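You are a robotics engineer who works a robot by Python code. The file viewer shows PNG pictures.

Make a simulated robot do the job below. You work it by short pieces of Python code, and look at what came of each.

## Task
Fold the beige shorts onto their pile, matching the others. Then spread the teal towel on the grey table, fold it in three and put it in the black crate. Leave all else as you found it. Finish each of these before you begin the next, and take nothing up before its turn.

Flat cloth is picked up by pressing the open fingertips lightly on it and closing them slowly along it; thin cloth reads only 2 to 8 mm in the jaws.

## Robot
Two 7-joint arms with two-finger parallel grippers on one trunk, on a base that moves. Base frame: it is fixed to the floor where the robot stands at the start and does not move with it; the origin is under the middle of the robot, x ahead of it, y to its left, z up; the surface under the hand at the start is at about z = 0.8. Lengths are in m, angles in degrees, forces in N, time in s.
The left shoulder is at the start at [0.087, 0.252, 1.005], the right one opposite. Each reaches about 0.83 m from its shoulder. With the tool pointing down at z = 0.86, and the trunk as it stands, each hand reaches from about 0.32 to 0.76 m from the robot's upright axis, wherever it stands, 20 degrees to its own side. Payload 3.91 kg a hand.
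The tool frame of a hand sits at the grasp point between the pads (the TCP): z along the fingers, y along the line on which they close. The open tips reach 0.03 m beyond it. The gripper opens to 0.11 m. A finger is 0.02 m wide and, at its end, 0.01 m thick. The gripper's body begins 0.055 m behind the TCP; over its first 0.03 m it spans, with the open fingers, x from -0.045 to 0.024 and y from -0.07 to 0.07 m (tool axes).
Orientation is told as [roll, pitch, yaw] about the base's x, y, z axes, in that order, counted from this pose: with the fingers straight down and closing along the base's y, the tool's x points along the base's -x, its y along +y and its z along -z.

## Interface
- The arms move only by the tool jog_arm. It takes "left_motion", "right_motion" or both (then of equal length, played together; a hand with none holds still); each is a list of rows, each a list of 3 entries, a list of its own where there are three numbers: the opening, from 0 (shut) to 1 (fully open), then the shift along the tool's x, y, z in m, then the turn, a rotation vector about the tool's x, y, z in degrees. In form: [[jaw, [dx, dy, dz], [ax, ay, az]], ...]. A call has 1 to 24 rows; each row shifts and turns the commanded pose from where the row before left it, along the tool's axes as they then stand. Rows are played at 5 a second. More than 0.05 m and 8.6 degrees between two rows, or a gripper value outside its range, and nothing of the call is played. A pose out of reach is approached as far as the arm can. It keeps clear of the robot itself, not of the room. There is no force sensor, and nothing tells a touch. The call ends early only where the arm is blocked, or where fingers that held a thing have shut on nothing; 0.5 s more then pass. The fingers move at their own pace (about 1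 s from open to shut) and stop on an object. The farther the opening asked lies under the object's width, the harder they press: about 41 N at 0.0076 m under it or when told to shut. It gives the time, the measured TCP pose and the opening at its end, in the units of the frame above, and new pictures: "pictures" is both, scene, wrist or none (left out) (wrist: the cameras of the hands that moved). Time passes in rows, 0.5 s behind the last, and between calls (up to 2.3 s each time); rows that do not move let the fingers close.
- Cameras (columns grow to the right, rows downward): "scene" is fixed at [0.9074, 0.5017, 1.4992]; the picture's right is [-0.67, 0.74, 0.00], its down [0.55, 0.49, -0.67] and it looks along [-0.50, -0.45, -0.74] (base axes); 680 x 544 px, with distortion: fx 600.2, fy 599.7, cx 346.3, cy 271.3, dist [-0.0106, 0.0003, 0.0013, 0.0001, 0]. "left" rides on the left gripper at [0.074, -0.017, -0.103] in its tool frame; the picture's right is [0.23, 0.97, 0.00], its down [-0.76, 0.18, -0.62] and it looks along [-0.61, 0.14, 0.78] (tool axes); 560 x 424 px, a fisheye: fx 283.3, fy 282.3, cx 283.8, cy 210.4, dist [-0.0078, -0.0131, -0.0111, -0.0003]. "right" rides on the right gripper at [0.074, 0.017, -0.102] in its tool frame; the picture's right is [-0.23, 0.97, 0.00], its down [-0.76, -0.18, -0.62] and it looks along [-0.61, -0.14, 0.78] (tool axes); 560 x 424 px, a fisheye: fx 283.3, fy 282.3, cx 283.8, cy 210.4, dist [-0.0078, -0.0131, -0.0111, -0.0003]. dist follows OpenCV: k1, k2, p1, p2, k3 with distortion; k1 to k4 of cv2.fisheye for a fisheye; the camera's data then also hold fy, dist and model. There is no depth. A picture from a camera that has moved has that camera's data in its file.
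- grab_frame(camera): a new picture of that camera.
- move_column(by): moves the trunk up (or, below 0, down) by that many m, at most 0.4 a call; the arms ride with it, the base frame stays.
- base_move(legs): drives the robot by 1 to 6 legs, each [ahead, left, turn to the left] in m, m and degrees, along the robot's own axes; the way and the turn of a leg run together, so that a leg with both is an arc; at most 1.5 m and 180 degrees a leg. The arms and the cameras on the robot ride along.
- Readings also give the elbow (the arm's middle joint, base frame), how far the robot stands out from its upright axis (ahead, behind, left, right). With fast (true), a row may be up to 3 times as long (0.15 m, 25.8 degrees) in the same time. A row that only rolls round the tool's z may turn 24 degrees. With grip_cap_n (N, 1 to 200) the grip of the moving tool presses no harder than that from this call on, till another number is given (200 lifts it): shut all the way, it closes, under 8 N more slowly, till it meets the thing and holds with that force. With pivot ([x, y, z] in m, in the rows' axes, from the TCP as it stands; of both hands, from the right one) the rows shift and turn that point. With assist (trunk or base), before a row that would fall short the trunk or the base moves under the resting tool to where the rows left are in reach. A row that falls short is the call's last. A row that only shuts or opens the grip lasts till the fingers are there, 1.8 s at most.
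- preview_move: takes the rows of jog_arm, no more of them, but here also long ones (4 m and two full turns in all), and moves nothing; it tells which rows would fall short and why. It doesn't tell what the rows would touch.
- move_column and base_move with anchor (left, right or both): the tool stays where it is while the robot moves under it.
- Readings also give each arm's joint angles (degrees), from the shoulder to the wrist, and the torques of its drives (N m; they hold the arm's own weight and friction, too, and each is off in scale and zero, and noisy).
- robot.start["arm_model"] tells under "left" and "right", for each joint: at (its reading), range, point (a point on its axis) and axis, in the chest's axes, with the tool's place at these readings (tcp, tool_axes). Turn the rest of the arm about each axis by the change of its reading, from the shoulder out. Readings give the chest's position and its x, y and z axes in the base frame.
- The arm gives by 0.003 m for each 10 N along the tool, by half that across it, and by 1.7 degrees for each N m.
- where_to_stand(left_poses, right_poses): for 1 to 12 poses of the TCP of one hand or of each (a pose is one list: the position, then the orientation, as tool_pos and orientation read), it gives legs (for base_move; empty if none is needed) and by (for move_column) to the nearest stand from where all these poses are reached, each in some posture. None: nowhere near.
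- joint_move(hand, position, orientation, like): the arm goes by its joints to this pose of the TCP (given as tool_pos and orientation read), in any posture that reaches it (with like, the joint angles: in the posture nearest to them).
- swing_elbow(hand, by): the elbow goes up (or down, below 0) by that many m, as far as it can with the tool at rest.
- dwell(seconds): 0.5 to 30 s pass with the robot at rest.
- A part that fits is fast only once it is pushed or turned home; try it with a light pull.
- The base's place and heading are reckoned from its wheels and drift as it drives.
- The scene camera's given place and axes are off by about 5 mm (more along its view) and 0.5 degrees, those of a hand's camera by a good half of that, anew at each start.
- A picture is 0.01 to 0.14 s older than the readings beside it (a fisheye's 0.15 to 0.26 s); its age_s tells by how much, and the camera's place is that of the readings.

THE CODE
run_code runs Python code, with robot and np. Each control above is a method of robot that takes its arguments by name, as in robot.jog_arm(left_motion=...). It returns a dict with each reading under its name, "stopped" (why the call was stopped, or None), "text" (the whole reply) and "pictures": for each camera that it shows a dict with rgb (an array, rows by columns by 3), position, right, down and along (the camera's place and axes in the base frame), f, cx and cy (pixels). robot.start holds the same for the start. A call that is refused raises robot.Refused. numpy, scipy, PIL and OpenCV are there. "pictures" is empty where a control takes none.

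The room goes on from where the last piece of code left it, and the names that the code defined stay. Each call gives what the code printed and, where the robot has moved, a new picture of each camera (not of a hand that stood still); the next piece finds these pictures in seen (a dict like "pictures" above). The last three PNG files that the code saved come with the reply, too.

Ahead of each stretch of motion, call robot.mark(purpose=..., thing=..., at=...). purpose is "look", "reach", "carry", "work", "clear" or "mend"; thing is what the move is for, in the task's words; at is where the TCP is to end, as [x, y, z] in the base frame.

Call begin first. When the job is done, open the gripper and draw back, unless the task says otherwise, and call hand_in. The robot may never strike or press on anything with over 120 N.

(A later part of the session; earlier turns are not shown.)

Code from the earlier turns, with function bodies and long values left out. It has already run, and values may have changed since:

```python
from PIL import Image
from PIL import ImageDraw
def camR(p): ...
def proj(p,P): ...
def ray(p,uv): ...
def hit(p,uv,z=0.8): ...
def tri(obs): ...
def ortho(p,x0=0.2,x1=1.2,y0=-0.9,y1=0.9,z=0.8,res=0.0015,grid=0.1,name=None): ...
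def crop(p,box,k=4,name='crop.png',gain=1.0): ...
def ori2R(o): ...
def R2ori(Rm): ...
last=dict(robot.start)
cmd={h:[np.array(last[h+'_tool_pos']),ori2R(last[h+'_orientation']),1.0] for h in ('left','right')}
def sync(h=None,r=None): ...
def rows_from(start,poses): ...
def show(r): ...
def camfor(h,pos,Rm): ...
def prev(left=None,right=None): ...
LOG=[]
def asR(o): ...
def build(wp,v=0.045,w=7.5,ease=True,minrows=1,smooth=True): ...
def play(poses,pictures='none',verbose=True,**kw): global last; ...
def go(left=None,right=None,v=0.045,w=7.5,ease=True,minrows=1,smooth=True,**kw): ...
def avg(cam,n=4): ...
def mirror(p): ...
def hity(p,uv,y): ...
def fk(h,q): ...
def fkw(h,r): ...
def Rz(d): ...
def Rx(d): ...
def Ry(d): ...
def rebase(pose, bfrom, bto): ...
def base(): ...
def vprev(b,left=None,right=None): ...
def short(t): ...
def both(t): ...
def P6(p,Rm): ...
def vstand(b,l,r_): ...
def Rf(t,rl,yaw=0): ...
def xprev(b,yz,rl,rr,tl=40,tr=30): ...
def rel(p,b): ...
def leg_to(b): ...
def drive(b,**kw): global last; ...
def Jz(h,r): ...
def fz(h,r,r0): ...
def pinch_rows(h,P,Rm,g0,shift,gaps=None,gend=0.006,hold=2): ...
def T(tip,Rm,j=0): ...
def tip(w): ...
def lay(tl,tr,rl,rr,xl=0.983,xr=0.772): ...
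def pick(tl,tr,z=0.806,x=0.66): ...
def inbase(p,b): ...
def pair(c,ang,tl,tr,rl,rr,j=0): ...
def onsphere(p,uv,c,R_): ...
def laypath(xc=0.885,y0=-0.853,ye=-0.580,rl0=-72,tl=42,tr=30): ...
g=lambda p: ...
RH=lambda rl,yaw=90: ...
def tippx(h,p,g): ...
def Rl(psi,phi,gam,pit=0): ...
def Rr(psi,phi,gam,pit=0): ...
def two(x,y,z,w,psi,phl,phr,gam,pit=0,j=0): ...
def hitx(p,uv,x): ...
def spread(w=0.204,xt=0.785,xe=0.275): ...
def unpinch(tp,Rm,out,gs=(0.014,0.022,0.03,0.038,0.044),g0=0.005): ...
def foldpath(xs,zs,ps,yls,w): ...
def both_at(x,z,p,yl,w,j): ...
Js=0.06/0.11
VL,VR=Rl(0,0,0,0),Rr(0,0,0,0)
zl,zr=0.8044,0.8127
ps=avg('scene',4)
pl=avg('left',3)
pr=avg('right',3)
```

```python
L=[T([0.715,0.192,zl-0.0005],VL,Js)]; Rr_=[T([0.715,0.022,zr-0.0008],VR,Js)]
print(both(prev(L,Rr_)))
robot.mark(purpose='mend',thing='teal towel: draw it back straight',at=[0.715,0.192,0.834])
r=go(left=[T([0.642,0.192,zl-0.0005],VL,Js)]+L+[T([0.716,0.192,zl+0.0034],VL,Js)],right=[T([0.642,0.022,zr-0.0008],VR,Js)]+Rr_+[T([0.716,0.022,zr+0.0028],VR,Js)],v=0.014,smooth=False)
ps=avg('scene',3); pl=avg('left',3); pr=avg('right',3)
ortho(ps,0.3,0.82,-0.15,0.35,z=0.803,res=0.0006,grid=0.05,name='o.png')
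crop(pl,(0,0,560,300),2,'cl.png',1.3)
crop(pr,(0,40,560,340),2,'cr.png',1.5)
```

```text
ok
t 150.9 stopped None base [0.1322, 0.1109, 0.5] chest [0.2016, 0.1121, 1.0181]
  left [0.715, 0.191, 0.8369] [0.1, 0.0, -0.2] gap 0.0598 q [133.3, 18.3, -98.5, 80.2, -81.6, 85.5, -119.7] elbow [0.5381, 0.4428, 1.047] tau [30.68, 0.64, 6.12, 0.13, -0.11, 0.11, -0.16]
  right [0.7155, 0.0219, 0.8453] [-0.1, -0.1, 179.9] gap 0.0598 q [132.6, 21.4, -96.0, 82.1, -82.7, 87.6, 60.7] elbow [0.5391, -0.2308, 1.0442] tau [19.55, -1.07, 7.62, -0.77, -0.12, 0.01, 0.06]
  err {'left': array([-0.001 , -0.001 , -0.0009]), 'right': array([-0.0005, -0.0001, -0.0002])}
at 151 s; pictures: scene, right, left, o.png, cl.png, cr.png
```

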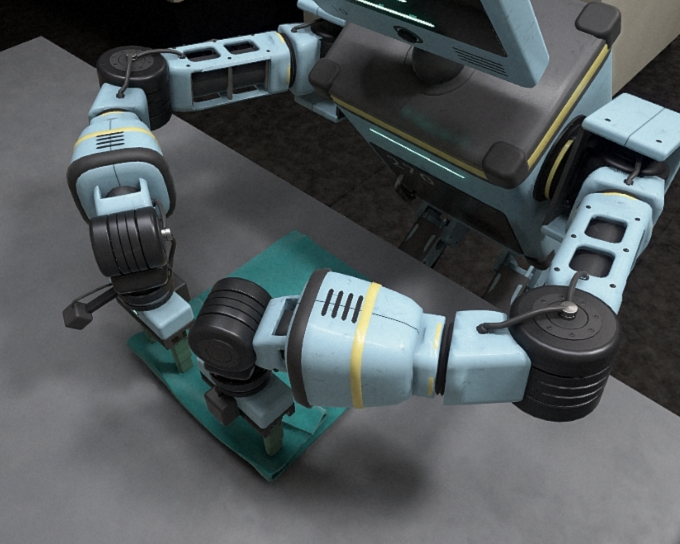

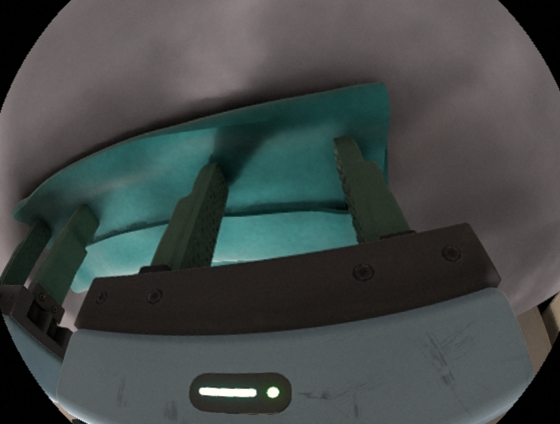

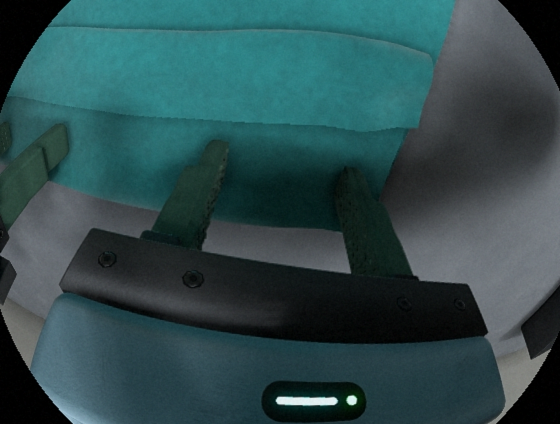

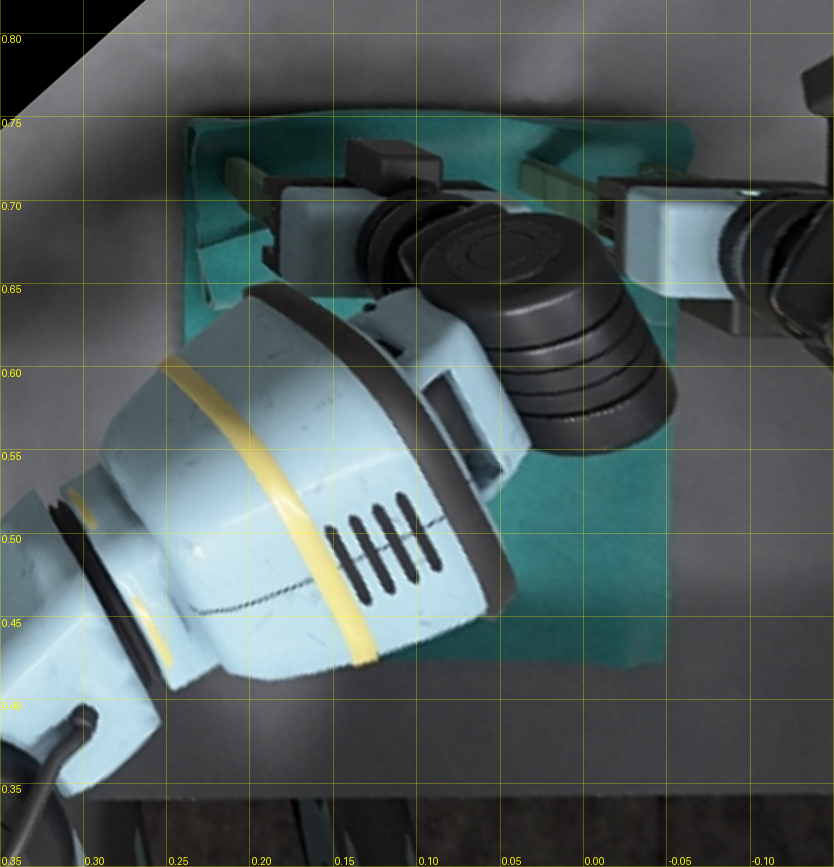

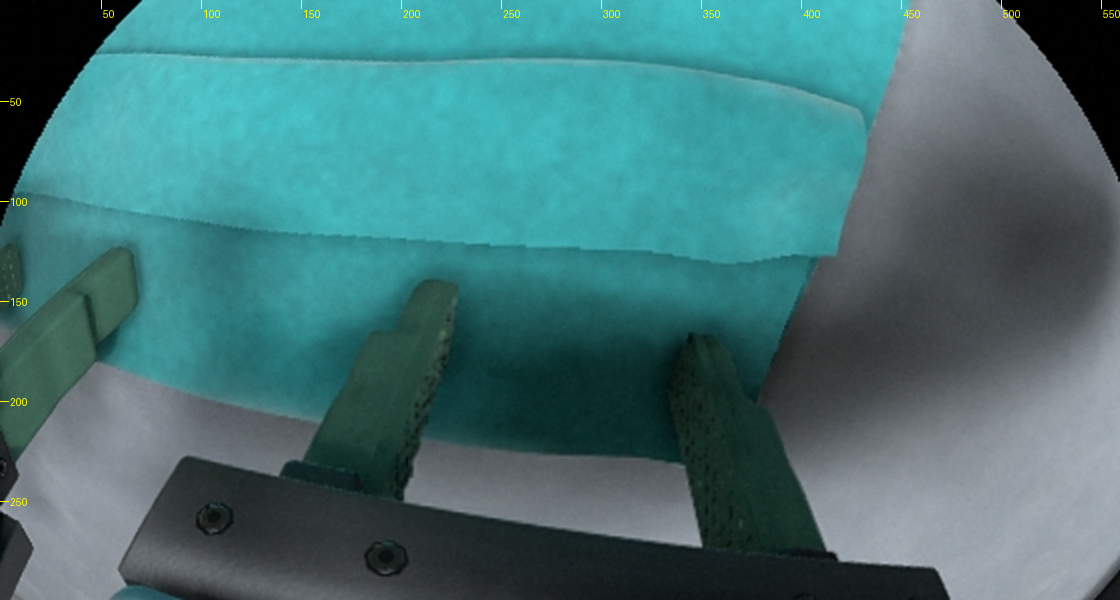

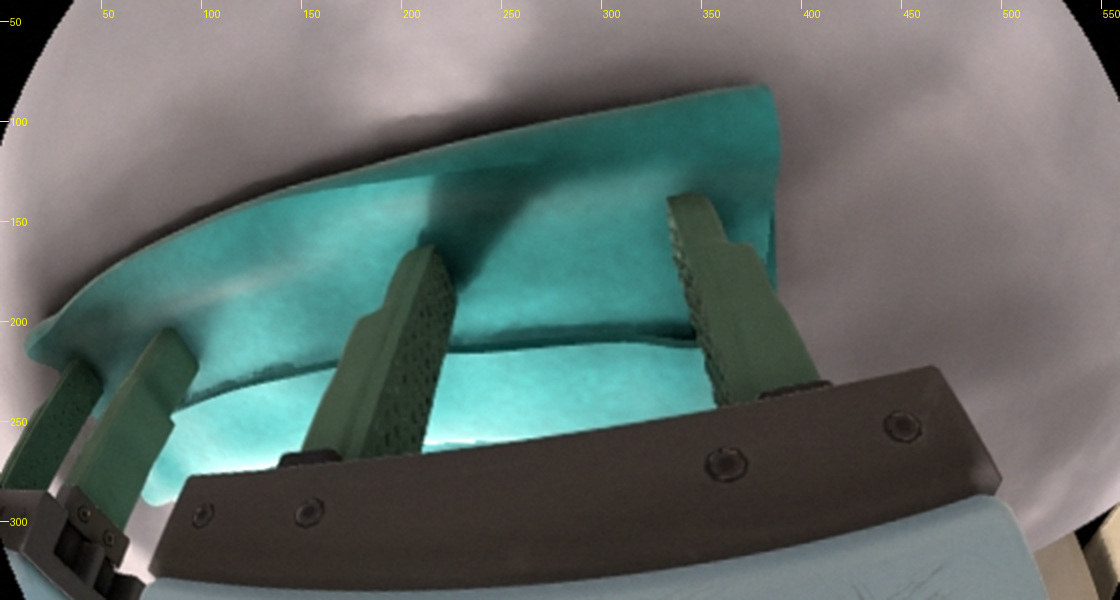

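```python
robot.mark(purpose='mend',thing='teal towel: brush the turned-back edge flat',at=[0.58,0.192,0.84])
zl2,zr2=zl+0.0042,zr+0.0034
r=go(left=[T([0.713,0.192,zl2],VL,Js),T([0.688,0.192,zl2],VL,Js)],right=[T([0.713,0.022,zr2],VR,Js),T([0.688,0.022,zr2],VR,Js)],v=0.012,smooth=False)
ps=avg('scene',3); pl=avg('left',3); pr=avg('right',3)
ortho(ps,0.3,0.82,-0.15,0.35,z=0.803,res=0.0006,grid=0.05,name='o.png')
crop(pl,(0,0,560,300),2,'cl.png',1.3)
crop(pr,(0,40,560,340),2,'cr.png',1.5)
```

```text
t 152.0 stopped None base [0.1322, 0.1109, 0.5] chest [0.2015, 0.112, 1.0181]
  left [0.6875, 0.1914, 0.8385] [0.1, -0.1, -0.1] gap 0.0598 q [133.9, 21.0, -98.3, 88.0, -82.0, 85.2, -114.5] elbow [0.5341, 0.4579, 1.05] tau [28.62, 0.04, 6.44, -0.79, -0.06, 0.19, -0.1]
  right [0.6879, 0.022, 0.8463] [-0.1, 0.0, 179.9] gap 0.0598 q [133.1, 24.0, -95.7, 89.8, -82.9, 87.4, 65.8] elbow [0.534, -0.246, 1.046] tau [19.2, -1.57, 8.21, -1.24, 0.01, 0.1, -0.04]
  err {'left': array([-0.0005, -0.0006, -0.0001]), 'right': array([-0.0001,  0.    ,  0.0002])}
at 152 s; pictures: scene, right, left, o.png, cl.png, cr.png
```

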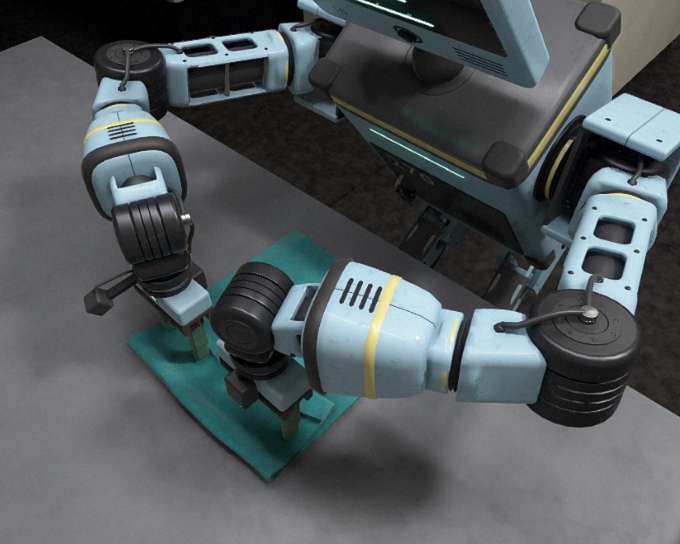

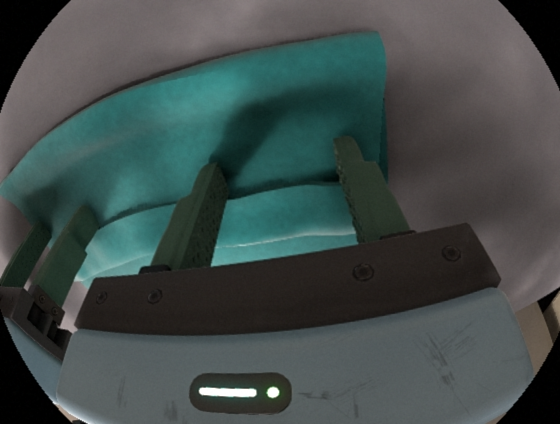

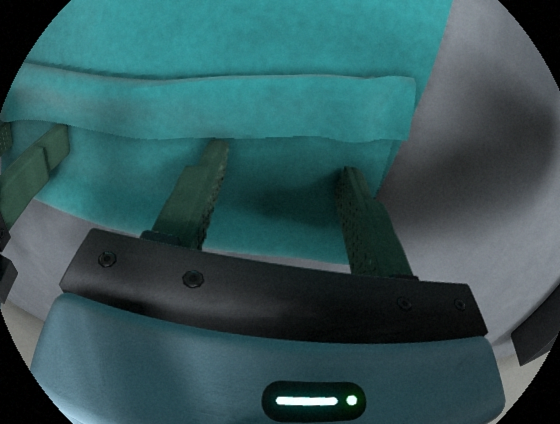

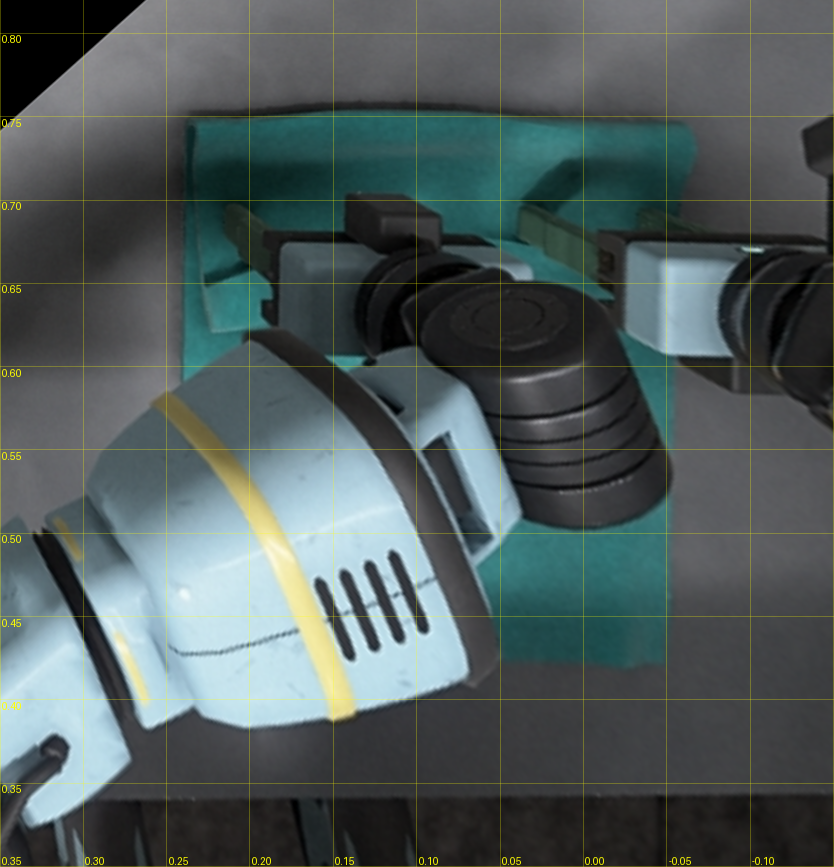

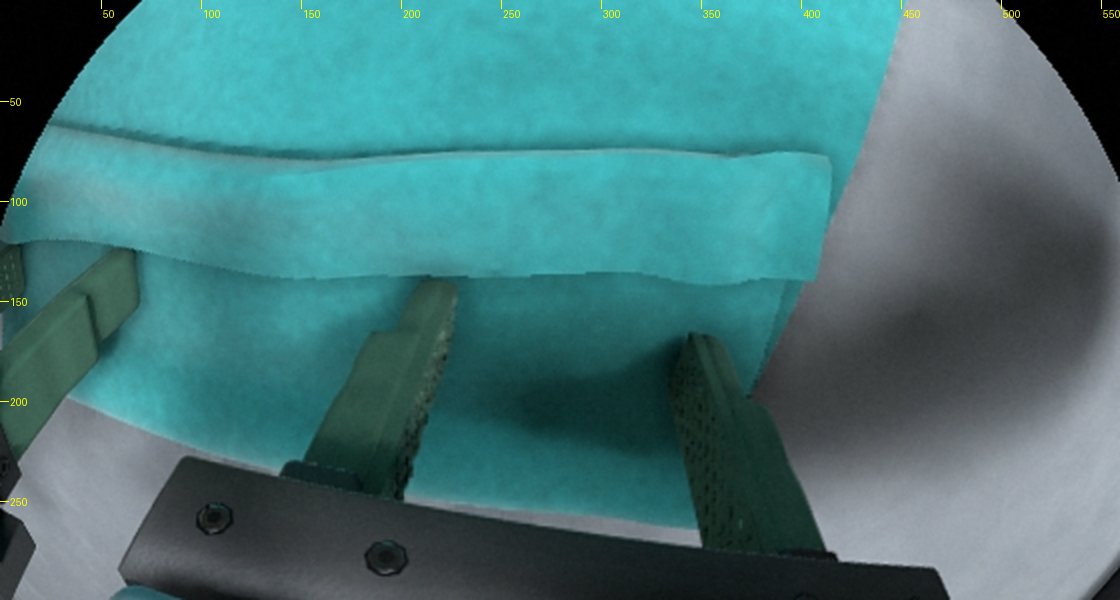

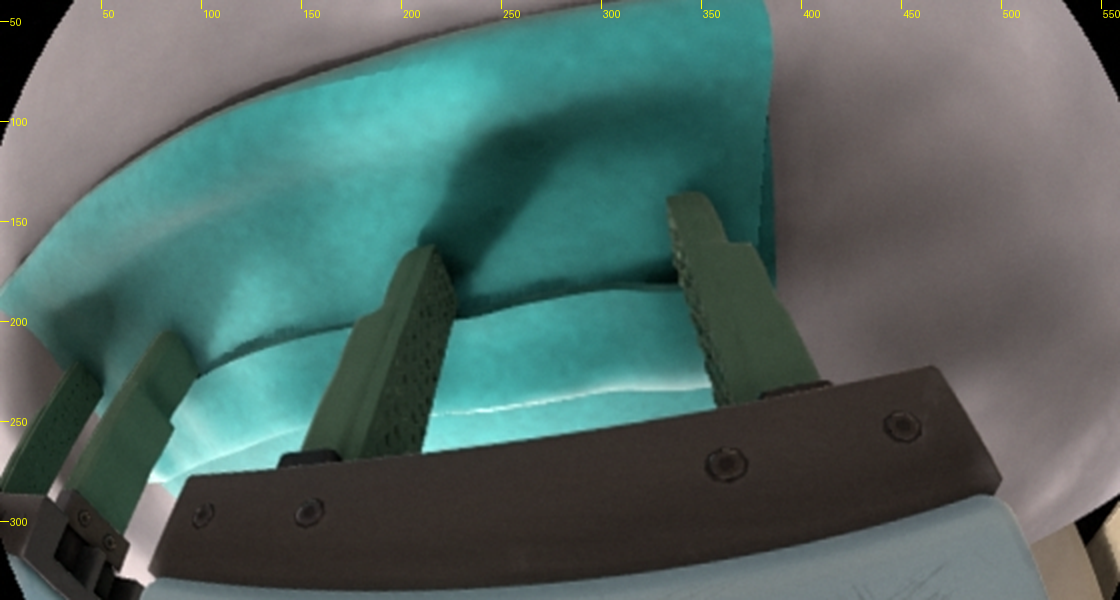

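```python
r=go(left=[T([0.61,0.192,zl2],VL,Js),T([0.585,0.192,zl2+0.003],VL,Js),T([0.56,0.195,zl2+0.04],VL,Js)],right=[T([0.61,0.022,zr2],VR,Js),T([0.585,0.022,zr2+0.003],VR,Js),T([0.56,0.019,zr2+0.04],VR,Js)],v=0.018)
ps=avg('scene',3); pl=avg('left',3); pr=avg('right',3)
ortho(ps,0.3,0.82,-0.15,0.35,z=0.803,res=0.0006,grid=0.05,name='o.png')
ortho(pl,0.35,0.82,-0.15,0.35,z=0.801,res=0.0006,grid=0.05,name='ol.png')
ortho(pr,0.35,0.82,-0.15,0.35,z=0.809,res=0.0006,grid=0.05,name='or.png')
```

```text
t 154.6 stopped None base [0.1322, 0.1109, 0.5] chest [0.2011, 0.1121, 1.021]
  left [0.5597, 0.194, 0.8779] [0.0, 0.0, 0.0] gap 0.0598 q [139.8, 28.5, -95.3, 116.5, -77.8, 85.8, -93.4] elbow [0.5121, 0.499, 1.084] tau [24.13, 0.76, 6.29, -0.59, -0.09, 0.28, -0.19]
  right [0.559, 0.019, 0.8862] [0.1, 0.1, 179.9] gap 0.0598 q [139.0, 31.5, -93.0, 118.3, -77.7, 88.3, 86.7] elbow [0.5122, -0.2863, 1.0789] tau [15.16, -1.62, 7.39, -1.82, -0.03, 0.08, -0.05]
  err {'left': array([-0.0003, -0.001 , -0.0007]), 'right': array([-0.001 ,  0.    ,  0.0001])}
at 155 s; pictures: scene, right, left, o.png, ol.png, or.png
```

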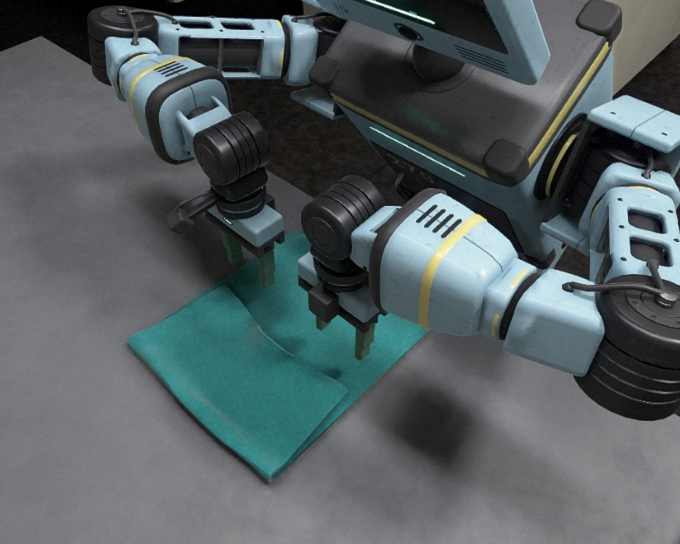

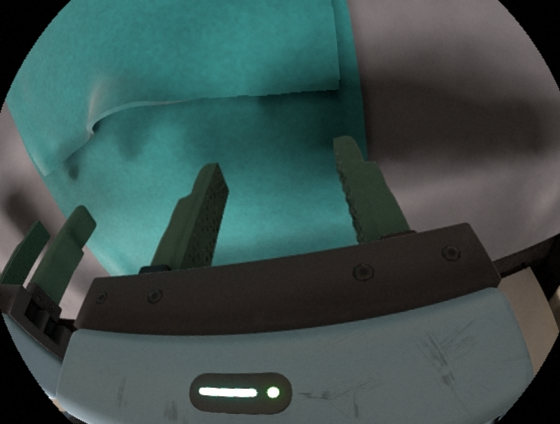

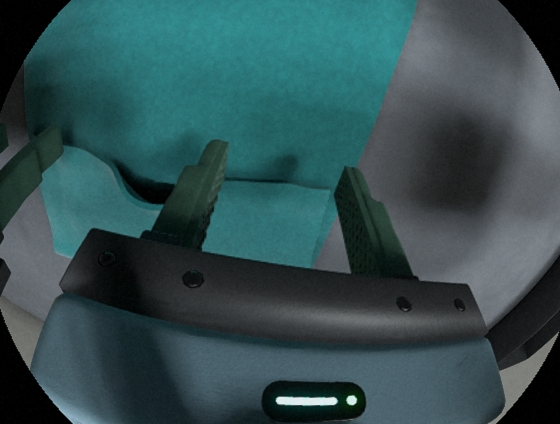

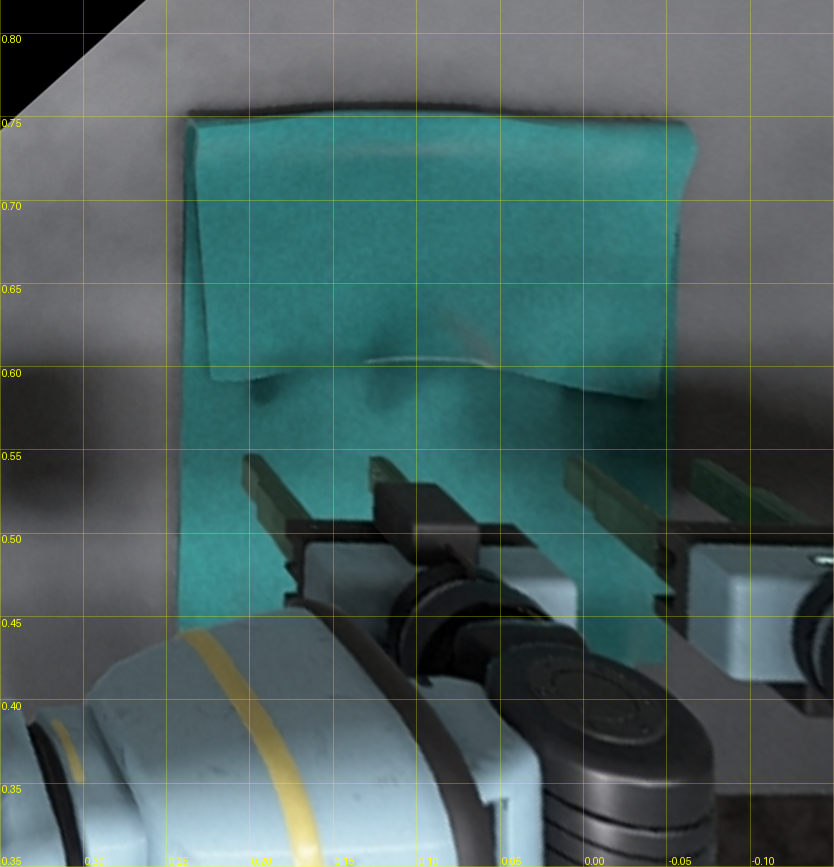

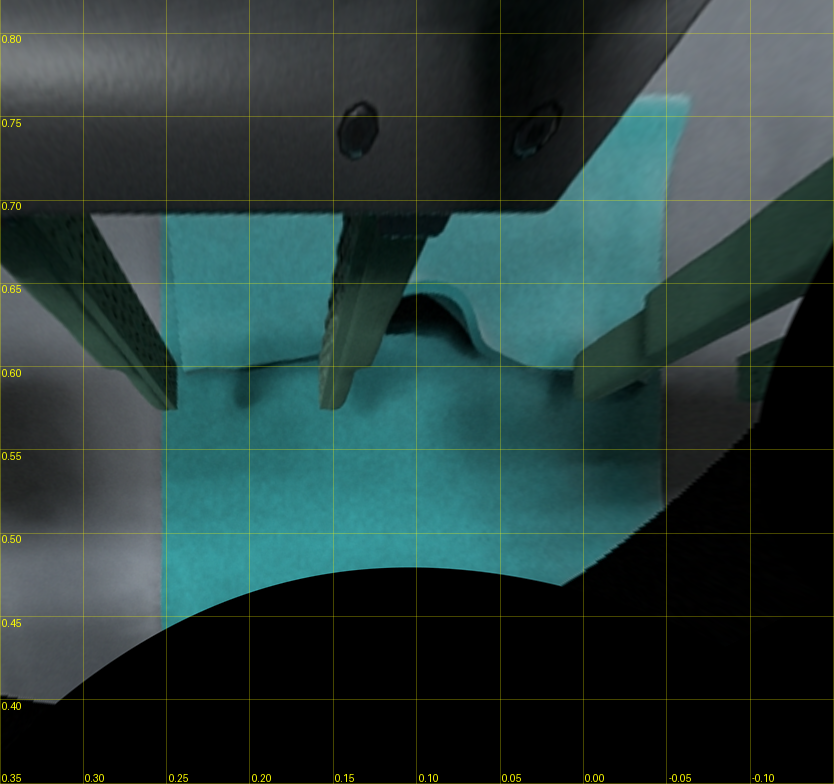

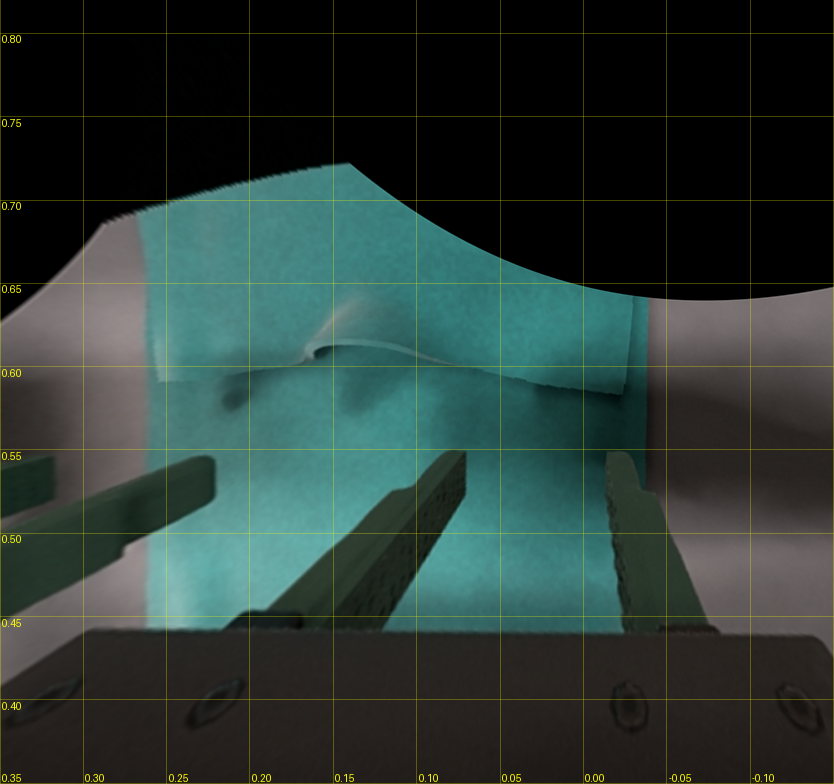

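```python
robot.mark(purpose='work',thing='teal towel: smooth the folded third outward',at=[0.62,0.207,0.834])
def pr2(x,yl,yr,dz): return T([x,yl,0.8036+dz],VL,Js),T([x,yr,0.8112+dz],VR,Js)
W=[pr2(0.605,0.195,0.021,0.032),pr2(0.62,0.195,0.021,0.012),pr2(0.62,0.195,0.021,0)]
pa=build({'left':[w[0] for w in W],'right':[w[1] for w in W]},v=0.022)
rows={h:list(pa[h]) for h in pa}
for w in [pr2(0.62,0.195,0.021,0),pr2(0.62,0.199,0.016,0),pr2(0.62,0.203,0.011,0),pr2(0.62,0.2065,0.0065,0),pr2(0.62,0.207,0.006,0.002),pr2(0.62,0.208,0.005,0.014),pr2(0.612,0.21,0.003,0.034),pr2(0.60,0.213,0.001,0.048)]:
    rows['left'].append(w[0]); rows['right'].append(w[1])
print(len(rows['left']),both(prev(rows['left'],rows['right'])))
r=play(rows)
ps=avg('scene',3); pl=avg('left',3); pr=avg('right',3)
ortho(ps,0.3,0.82,-0.15,0.35,z=0.803,res=0.0006,grid=0.05,name='o.png')
ortho(pl,0.35,0.82,-0.15,0.35,z=0.801,res=0.0006,grid=0.05,name='ol.png')
ortho(pr,0.35,0.82,-0.15,0.35,z=0.809,res=0.0006,grid=0.05,name='or.png')
```

```text
13 ok
t 157.6 stopped None base [0.1322, 0.1109, 0.5] chest [0.2017, 0.112, 1.0183]
  left [0.5996, 0.2121, 0.8816] [-0.1, -0.1, 0.0] gap 0.0598 q [139.5, 30.2, -95.3, 109.9, -78.0, 87.6, -101.5] elbow [0.5091, 0.508, 1.078] tau [24.42, -0.5, 6.17, -0.6, 0.01, 0.2, -0.21]
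  right [0.5993, 0.001, 0.8901] [0.0, 0.2, 180.0] gap 0.0598 q [138.9, 33.1, -93.1, 111.4, -78.1, 89.8, 78.5] elbow [0.508, -0.2939, 1.0739] tau [15.19, -2.02, 7.61, -1.83, 0.02, 0.09, -0.05]
  err {'left': array([-0.0004, -0.0009,  0.    ]), 'right': array([-0.0007,  0.    ,  0.0009])}
at 158 s; pictures: scene, right, left, o.png, ol.png, or.png
```

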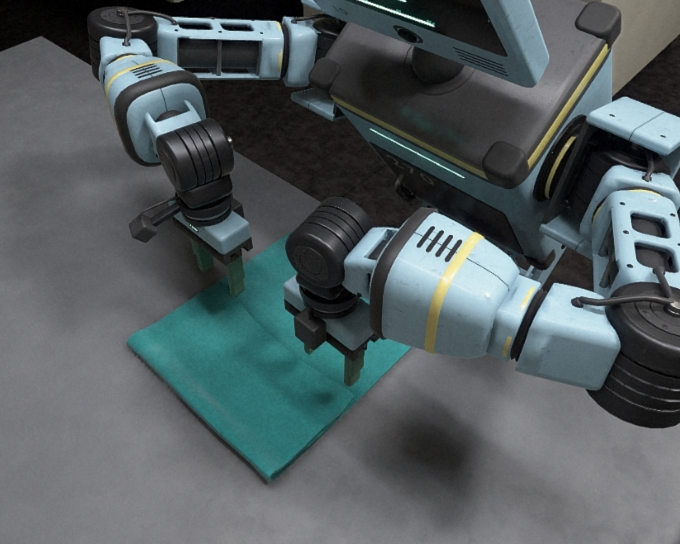

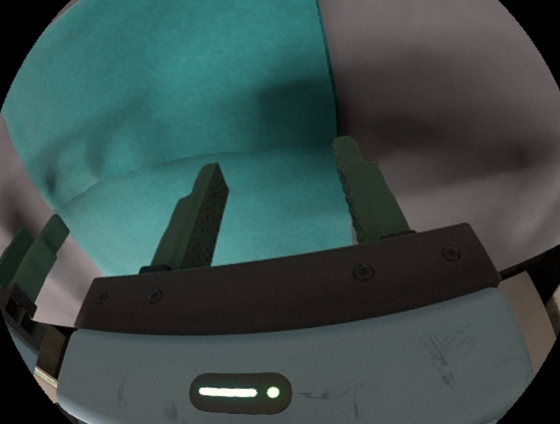

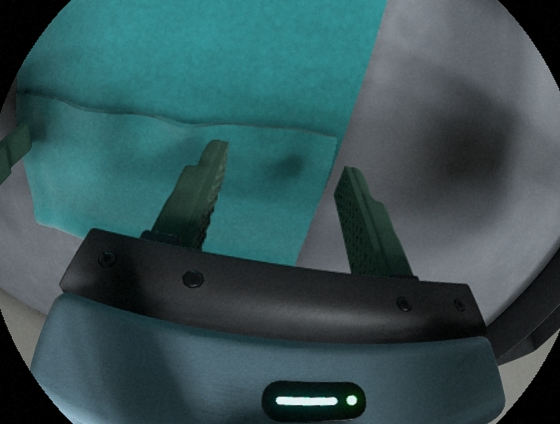

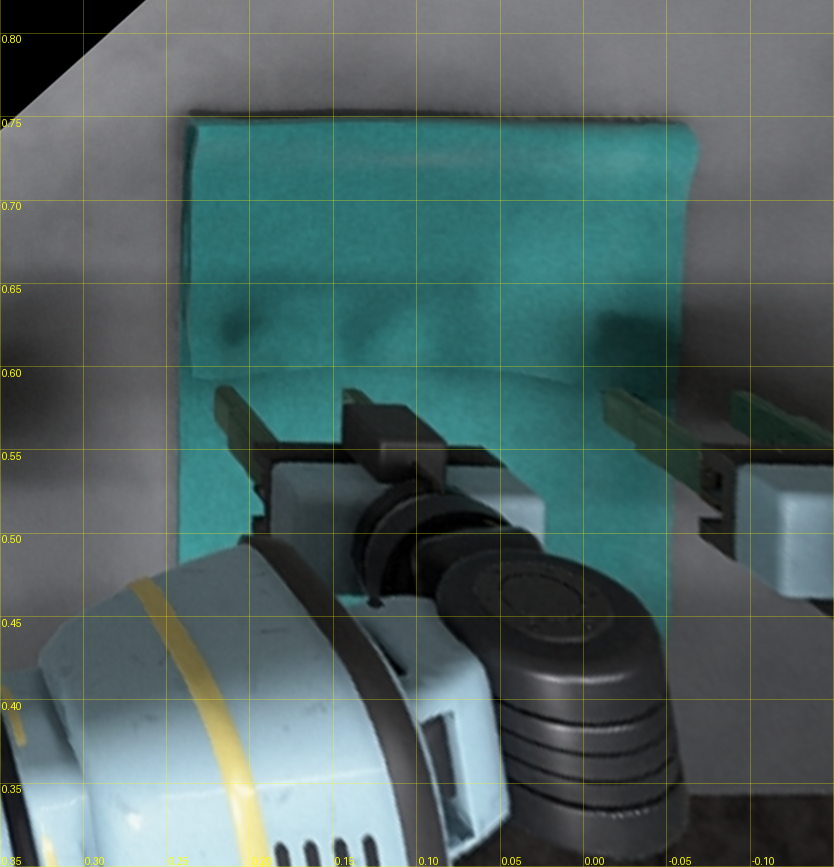

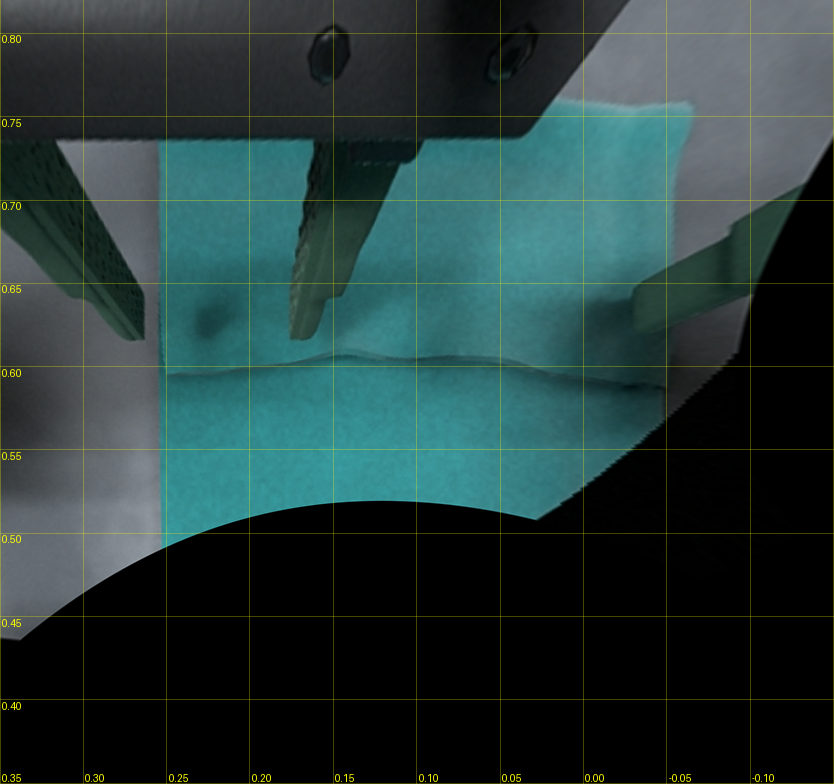

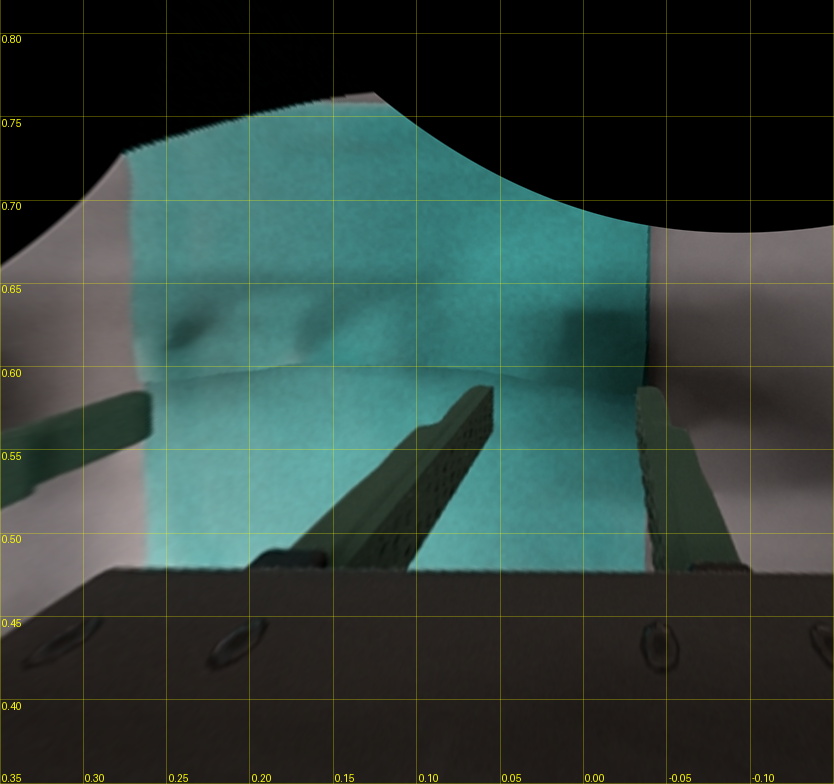

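```python
def pq(x,z,p=0,j=0,yl=0.232,yr=-0.012,dx=0.0,dz=0.0077,yaw=90):
    return T([x,yl,z],Rl(0,yaw,0,p),j),T([x+dx,yr,z+dz],Rr(0,-yaw,0,p),j)
def pv(W): return both(prev([w[0] for w in W],[w[1] for w in W]))
J34=0.034/0.11
for p_end in (0,10,20):
    W=[pq(0.448,0.85,0,J34),pq(0.448,0.796,0,J34),pq(0.463,0.796),pq(0.50,0.86),pq(0.585,0.89,p_end*.5),pq(0.67,0.85,p_end),pq(0.708,0.82,p_end),pq(0.76,0.83,p_end),pq(0.77,0.87,p_end)]
    print(p_end,pv(W))
print(prev([w[0] for w in W[:3]],[w[1] for w in W[:3]]))
```

```text
0 ok
10 ok
20 left r9 the arm is stretched 0.007/0.0
every row is in reach
at 158 s; pictures: scene
```

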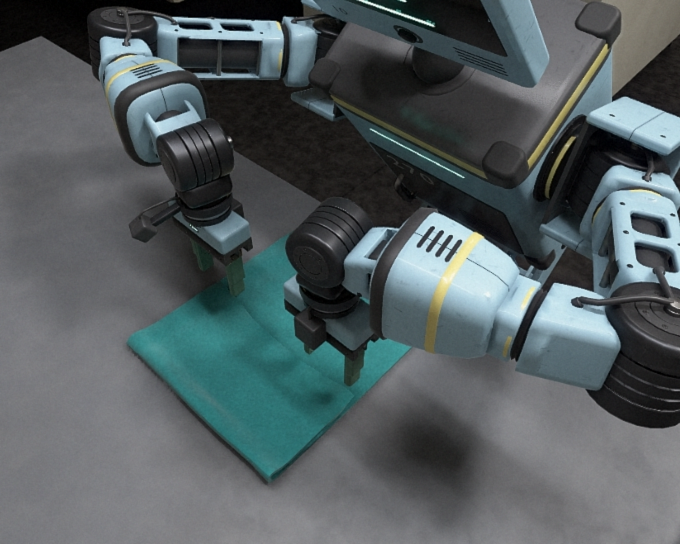

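```python
I=Image.fromarray(ps['rgb']).crop((100,150,300,300)).resize((1000,750),Image.LANCZOS); D=ImageDraw.Draw(I)
P,Rm,_=cmd['right']
for xx in (0.05,0.074,0.09,0.10,0.11,0.12):
    for zz in (-0.102,-0.125):
        uv=proj(ps,P+Rm@np.array([xx,0.017,zz]))[0]; c=(uv-[100,150]+.5)*5
        D.ellipse([c[0]-2,c[1]-2,c[0]+2,c[1]+2],fill='red' if zz>-0.11 else 'yellow'); D.text(tuple(c+3),str(xx),fill='white')
I.save('c.png')
for w in (0.24,0.22,0.21,0.20,0.19,0.18):
    print(w,pv([pq(0.5,0.86,0,J34,yl=0.11+w/2,yr=0.11-w/2)]))
```

```text
0.24 ok
0.22 ok
0.21 ok
0.2 ok
0.19 ok
0.18 ok
at 158 s; pictures: scene, c.png
```

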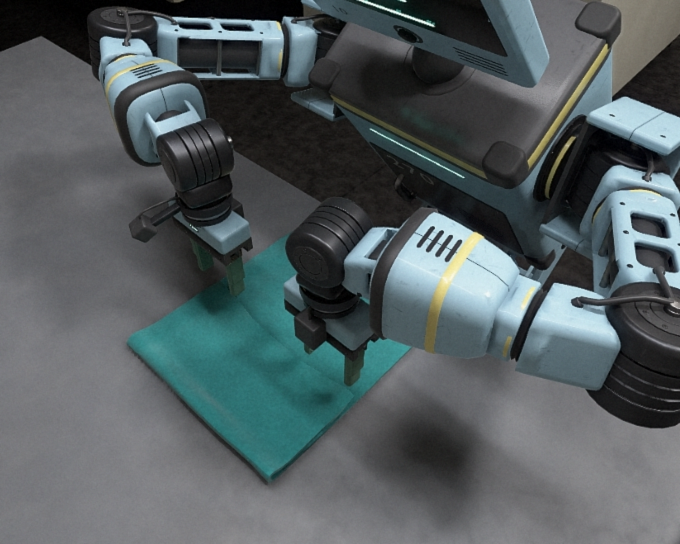

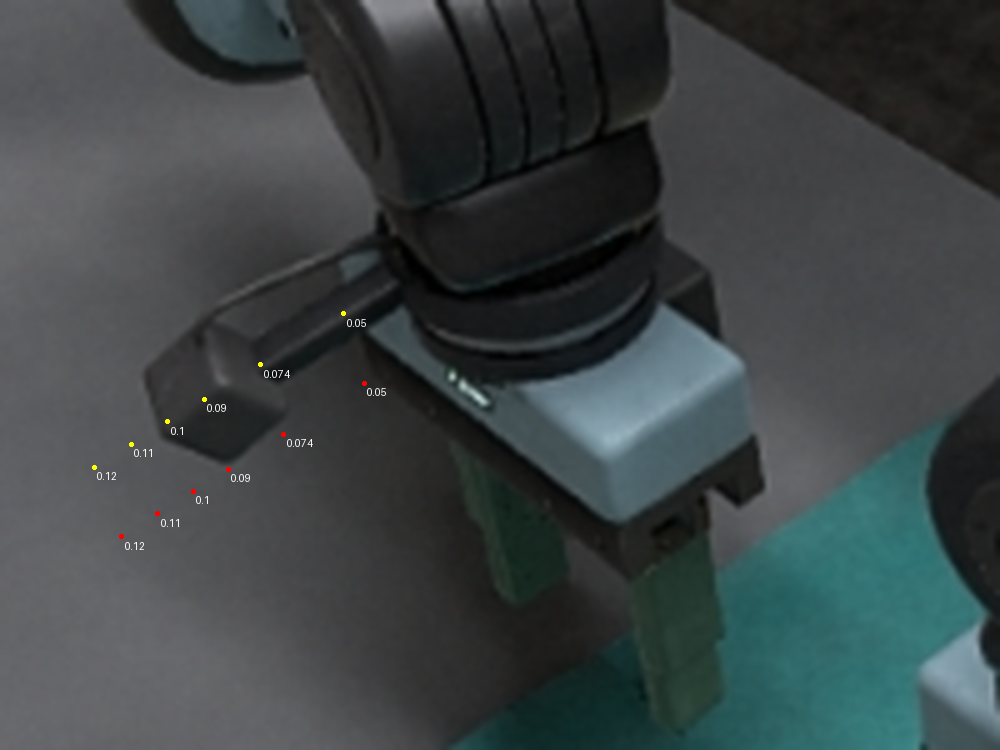

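```python
robot.mark(purpose='reach',thing='teal towel: its two near corners',at=[0.448,0.232,0.826])
W=[pq(0.54,0.862,0,0.45,yl=0.23,yr=-0.012,yaw=35),pq(0.448,0.832,0,J34)]
print(pv(W))
r=go(left=[w[0] for w in W],right=[w[1] for w in W],v=0.04,w=8.2)
r0=r
ps=avg('scene',3); pl=avg('left',3); pr=avg('right',3)
ortho(pl,0.38,0.56,0.12,0.32,z=0.800,res=0.00025,grid=0.01,name='ol.png')
ortho(pr,0.38,0.56,-0.10,0.10,z=0.807,res=0.00025,grid=0.01,name='or.png')
```

```text
ok
t 160.4 stopped None base [0.1322, 0.1109, 0.5] chest [0.2015, 0.1123, 1.0175]
  left [0.4468, 0.2309, 0.8614] [-0.1, -0.1, 90.2] gap 0.0348 q [150.3, 34.2, -103.0, 141.3, -75.8, 75.3, 12.7] elbow [0.4831, 0.5291, 1.123] tau [19.7, -0.52, 4.95, -0.42, -0.11, 0.22, -0.19]
  right [0.4468, -0.0116, 0.8696] [0.2, 0.1, -89.7] gap 0.0348 q [134.2, 37.3, -85.7, 142.2, -78.3, 90.3, 15.4] elbow [0.5001, -0.316, 1.0511] tau [12.28, -0.99, 5.97, -1.6, 0.02, -0.06, -0.04]
  err {'left': array([-0.0012, -0.0011, -0.0006]), 'right': array([-0.0012,  0.0004, -0.0001])}
at 160 s; pictures: scene, right, left, ol.png, or.png
```

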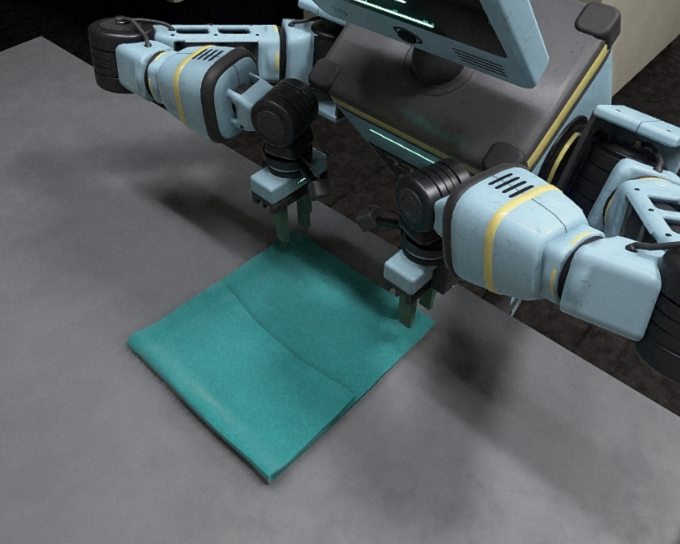

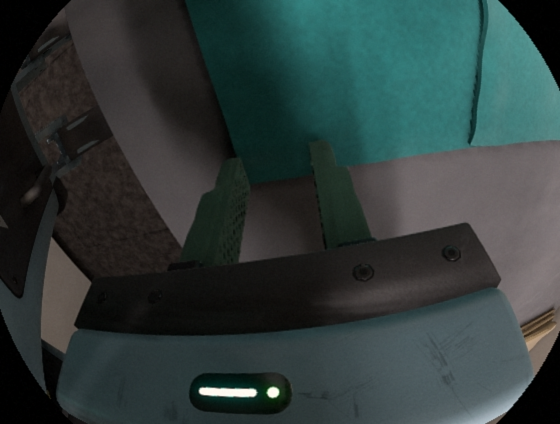

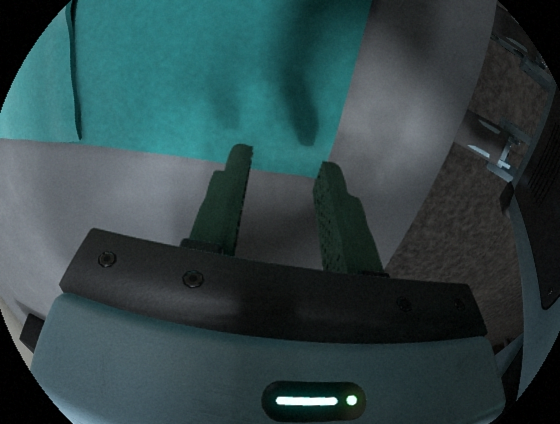

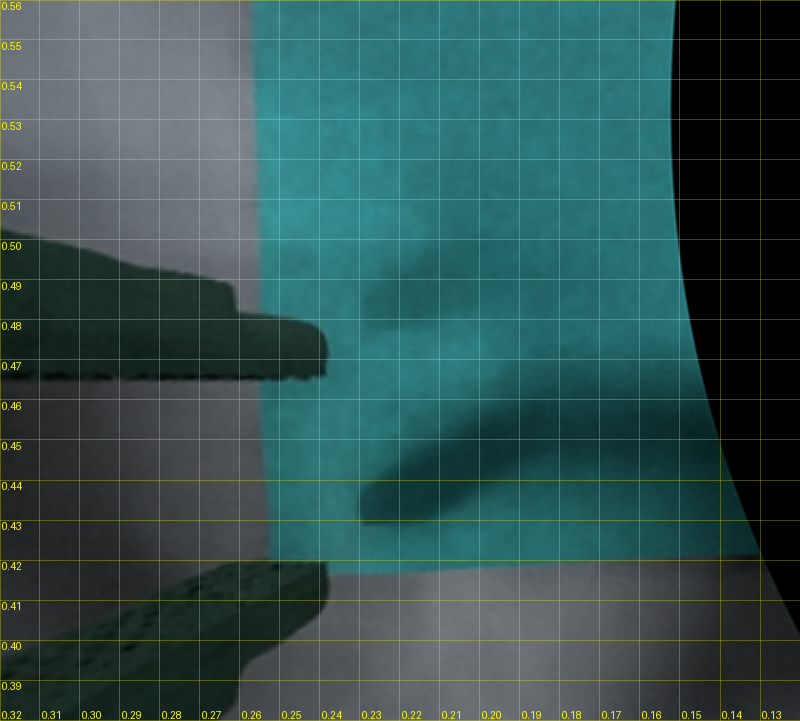

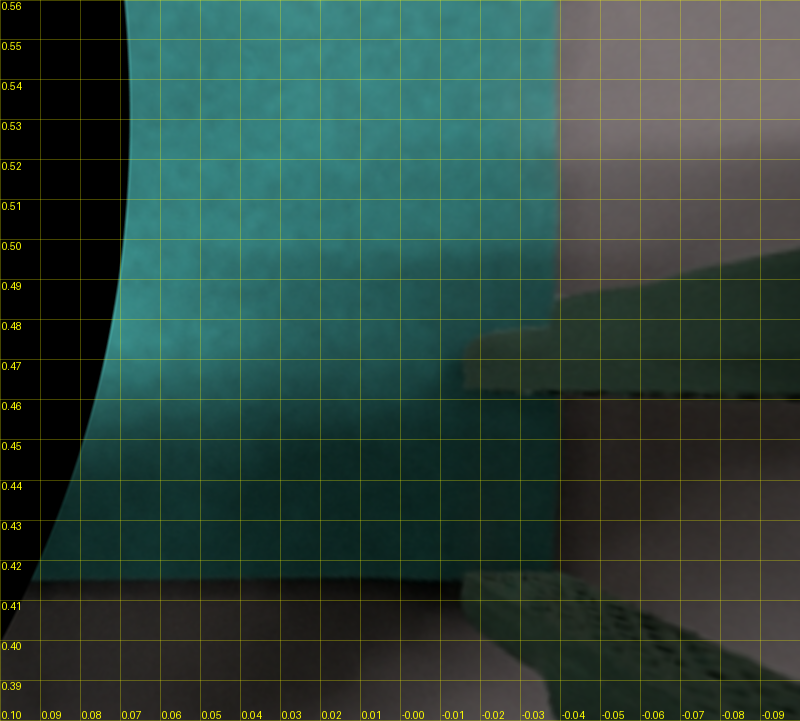

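```python
YL,YR=0.234,-0.018
def pq(x,z,p=0,j=0,yl=YL,yr=YR,dx=0.0015,dz=0.0077,yaw=90):
    return T([x,yl,z],Rl(0,yaw,0,p),j),T([x+dx,yr,z+dz],Rr(0,-yaw,0,p),j)
def gq(W,**k): return go(left=[w[0] for w in W],right=[w[1] for w in W],**k)
W=[pq(0.4425,0.808,0,J34),pq(0.4425,0.7955,0,J34)]
print(pv(W))
r=gq(W,v=0.012)
print('force',fz('left',r,r0),fz('right',r,r0))
pl=avg('left',3); pr=avg('right',3)
crop(pl,(180,80,400,260),4,'cl.png',1.6); crop(pr,(170,80,390,260),4,'cr.png',2.0)
```

```text
ok
t 162.0 stopped None base [0.1322, 0.1109, 0.5] chest [0.2013, 0.1121, 1.0178]
  left [0.4414, 0.2321, 0.8298] [-0.4, -0.1, 89.9] gap 0.0322 q [146.5, 33.2, -106.5, 143.0, -83.1, 73.6, 15.8] elbow [0.493, 0.524, 1.1039] tau [15.33, -1.42, 2.64, 0.3, -0.14, -0.01, -0.11]
  right [0.4437, -0.0165, 0.8356] [0.0, -0.2, -89.9] gap 0.0337 q [130.7, 38.1, -90.3, 143.8, -85.1, 88.6, 16.0] elbow [0.5012, -0.319, 1.0322] tau [10.79, -1.48, 4.54, -0.57, 0.03, -0.03, -0.02]
  err {'left': array([-0.0011, -0.0019,  0.0043]), 'right': array([-0.0003,  0.0015,  0.0024])}
force 14.859157929360787 6.606620678991377
at 162 s; pictures: scene, right, left, cl.png, cr.png
```

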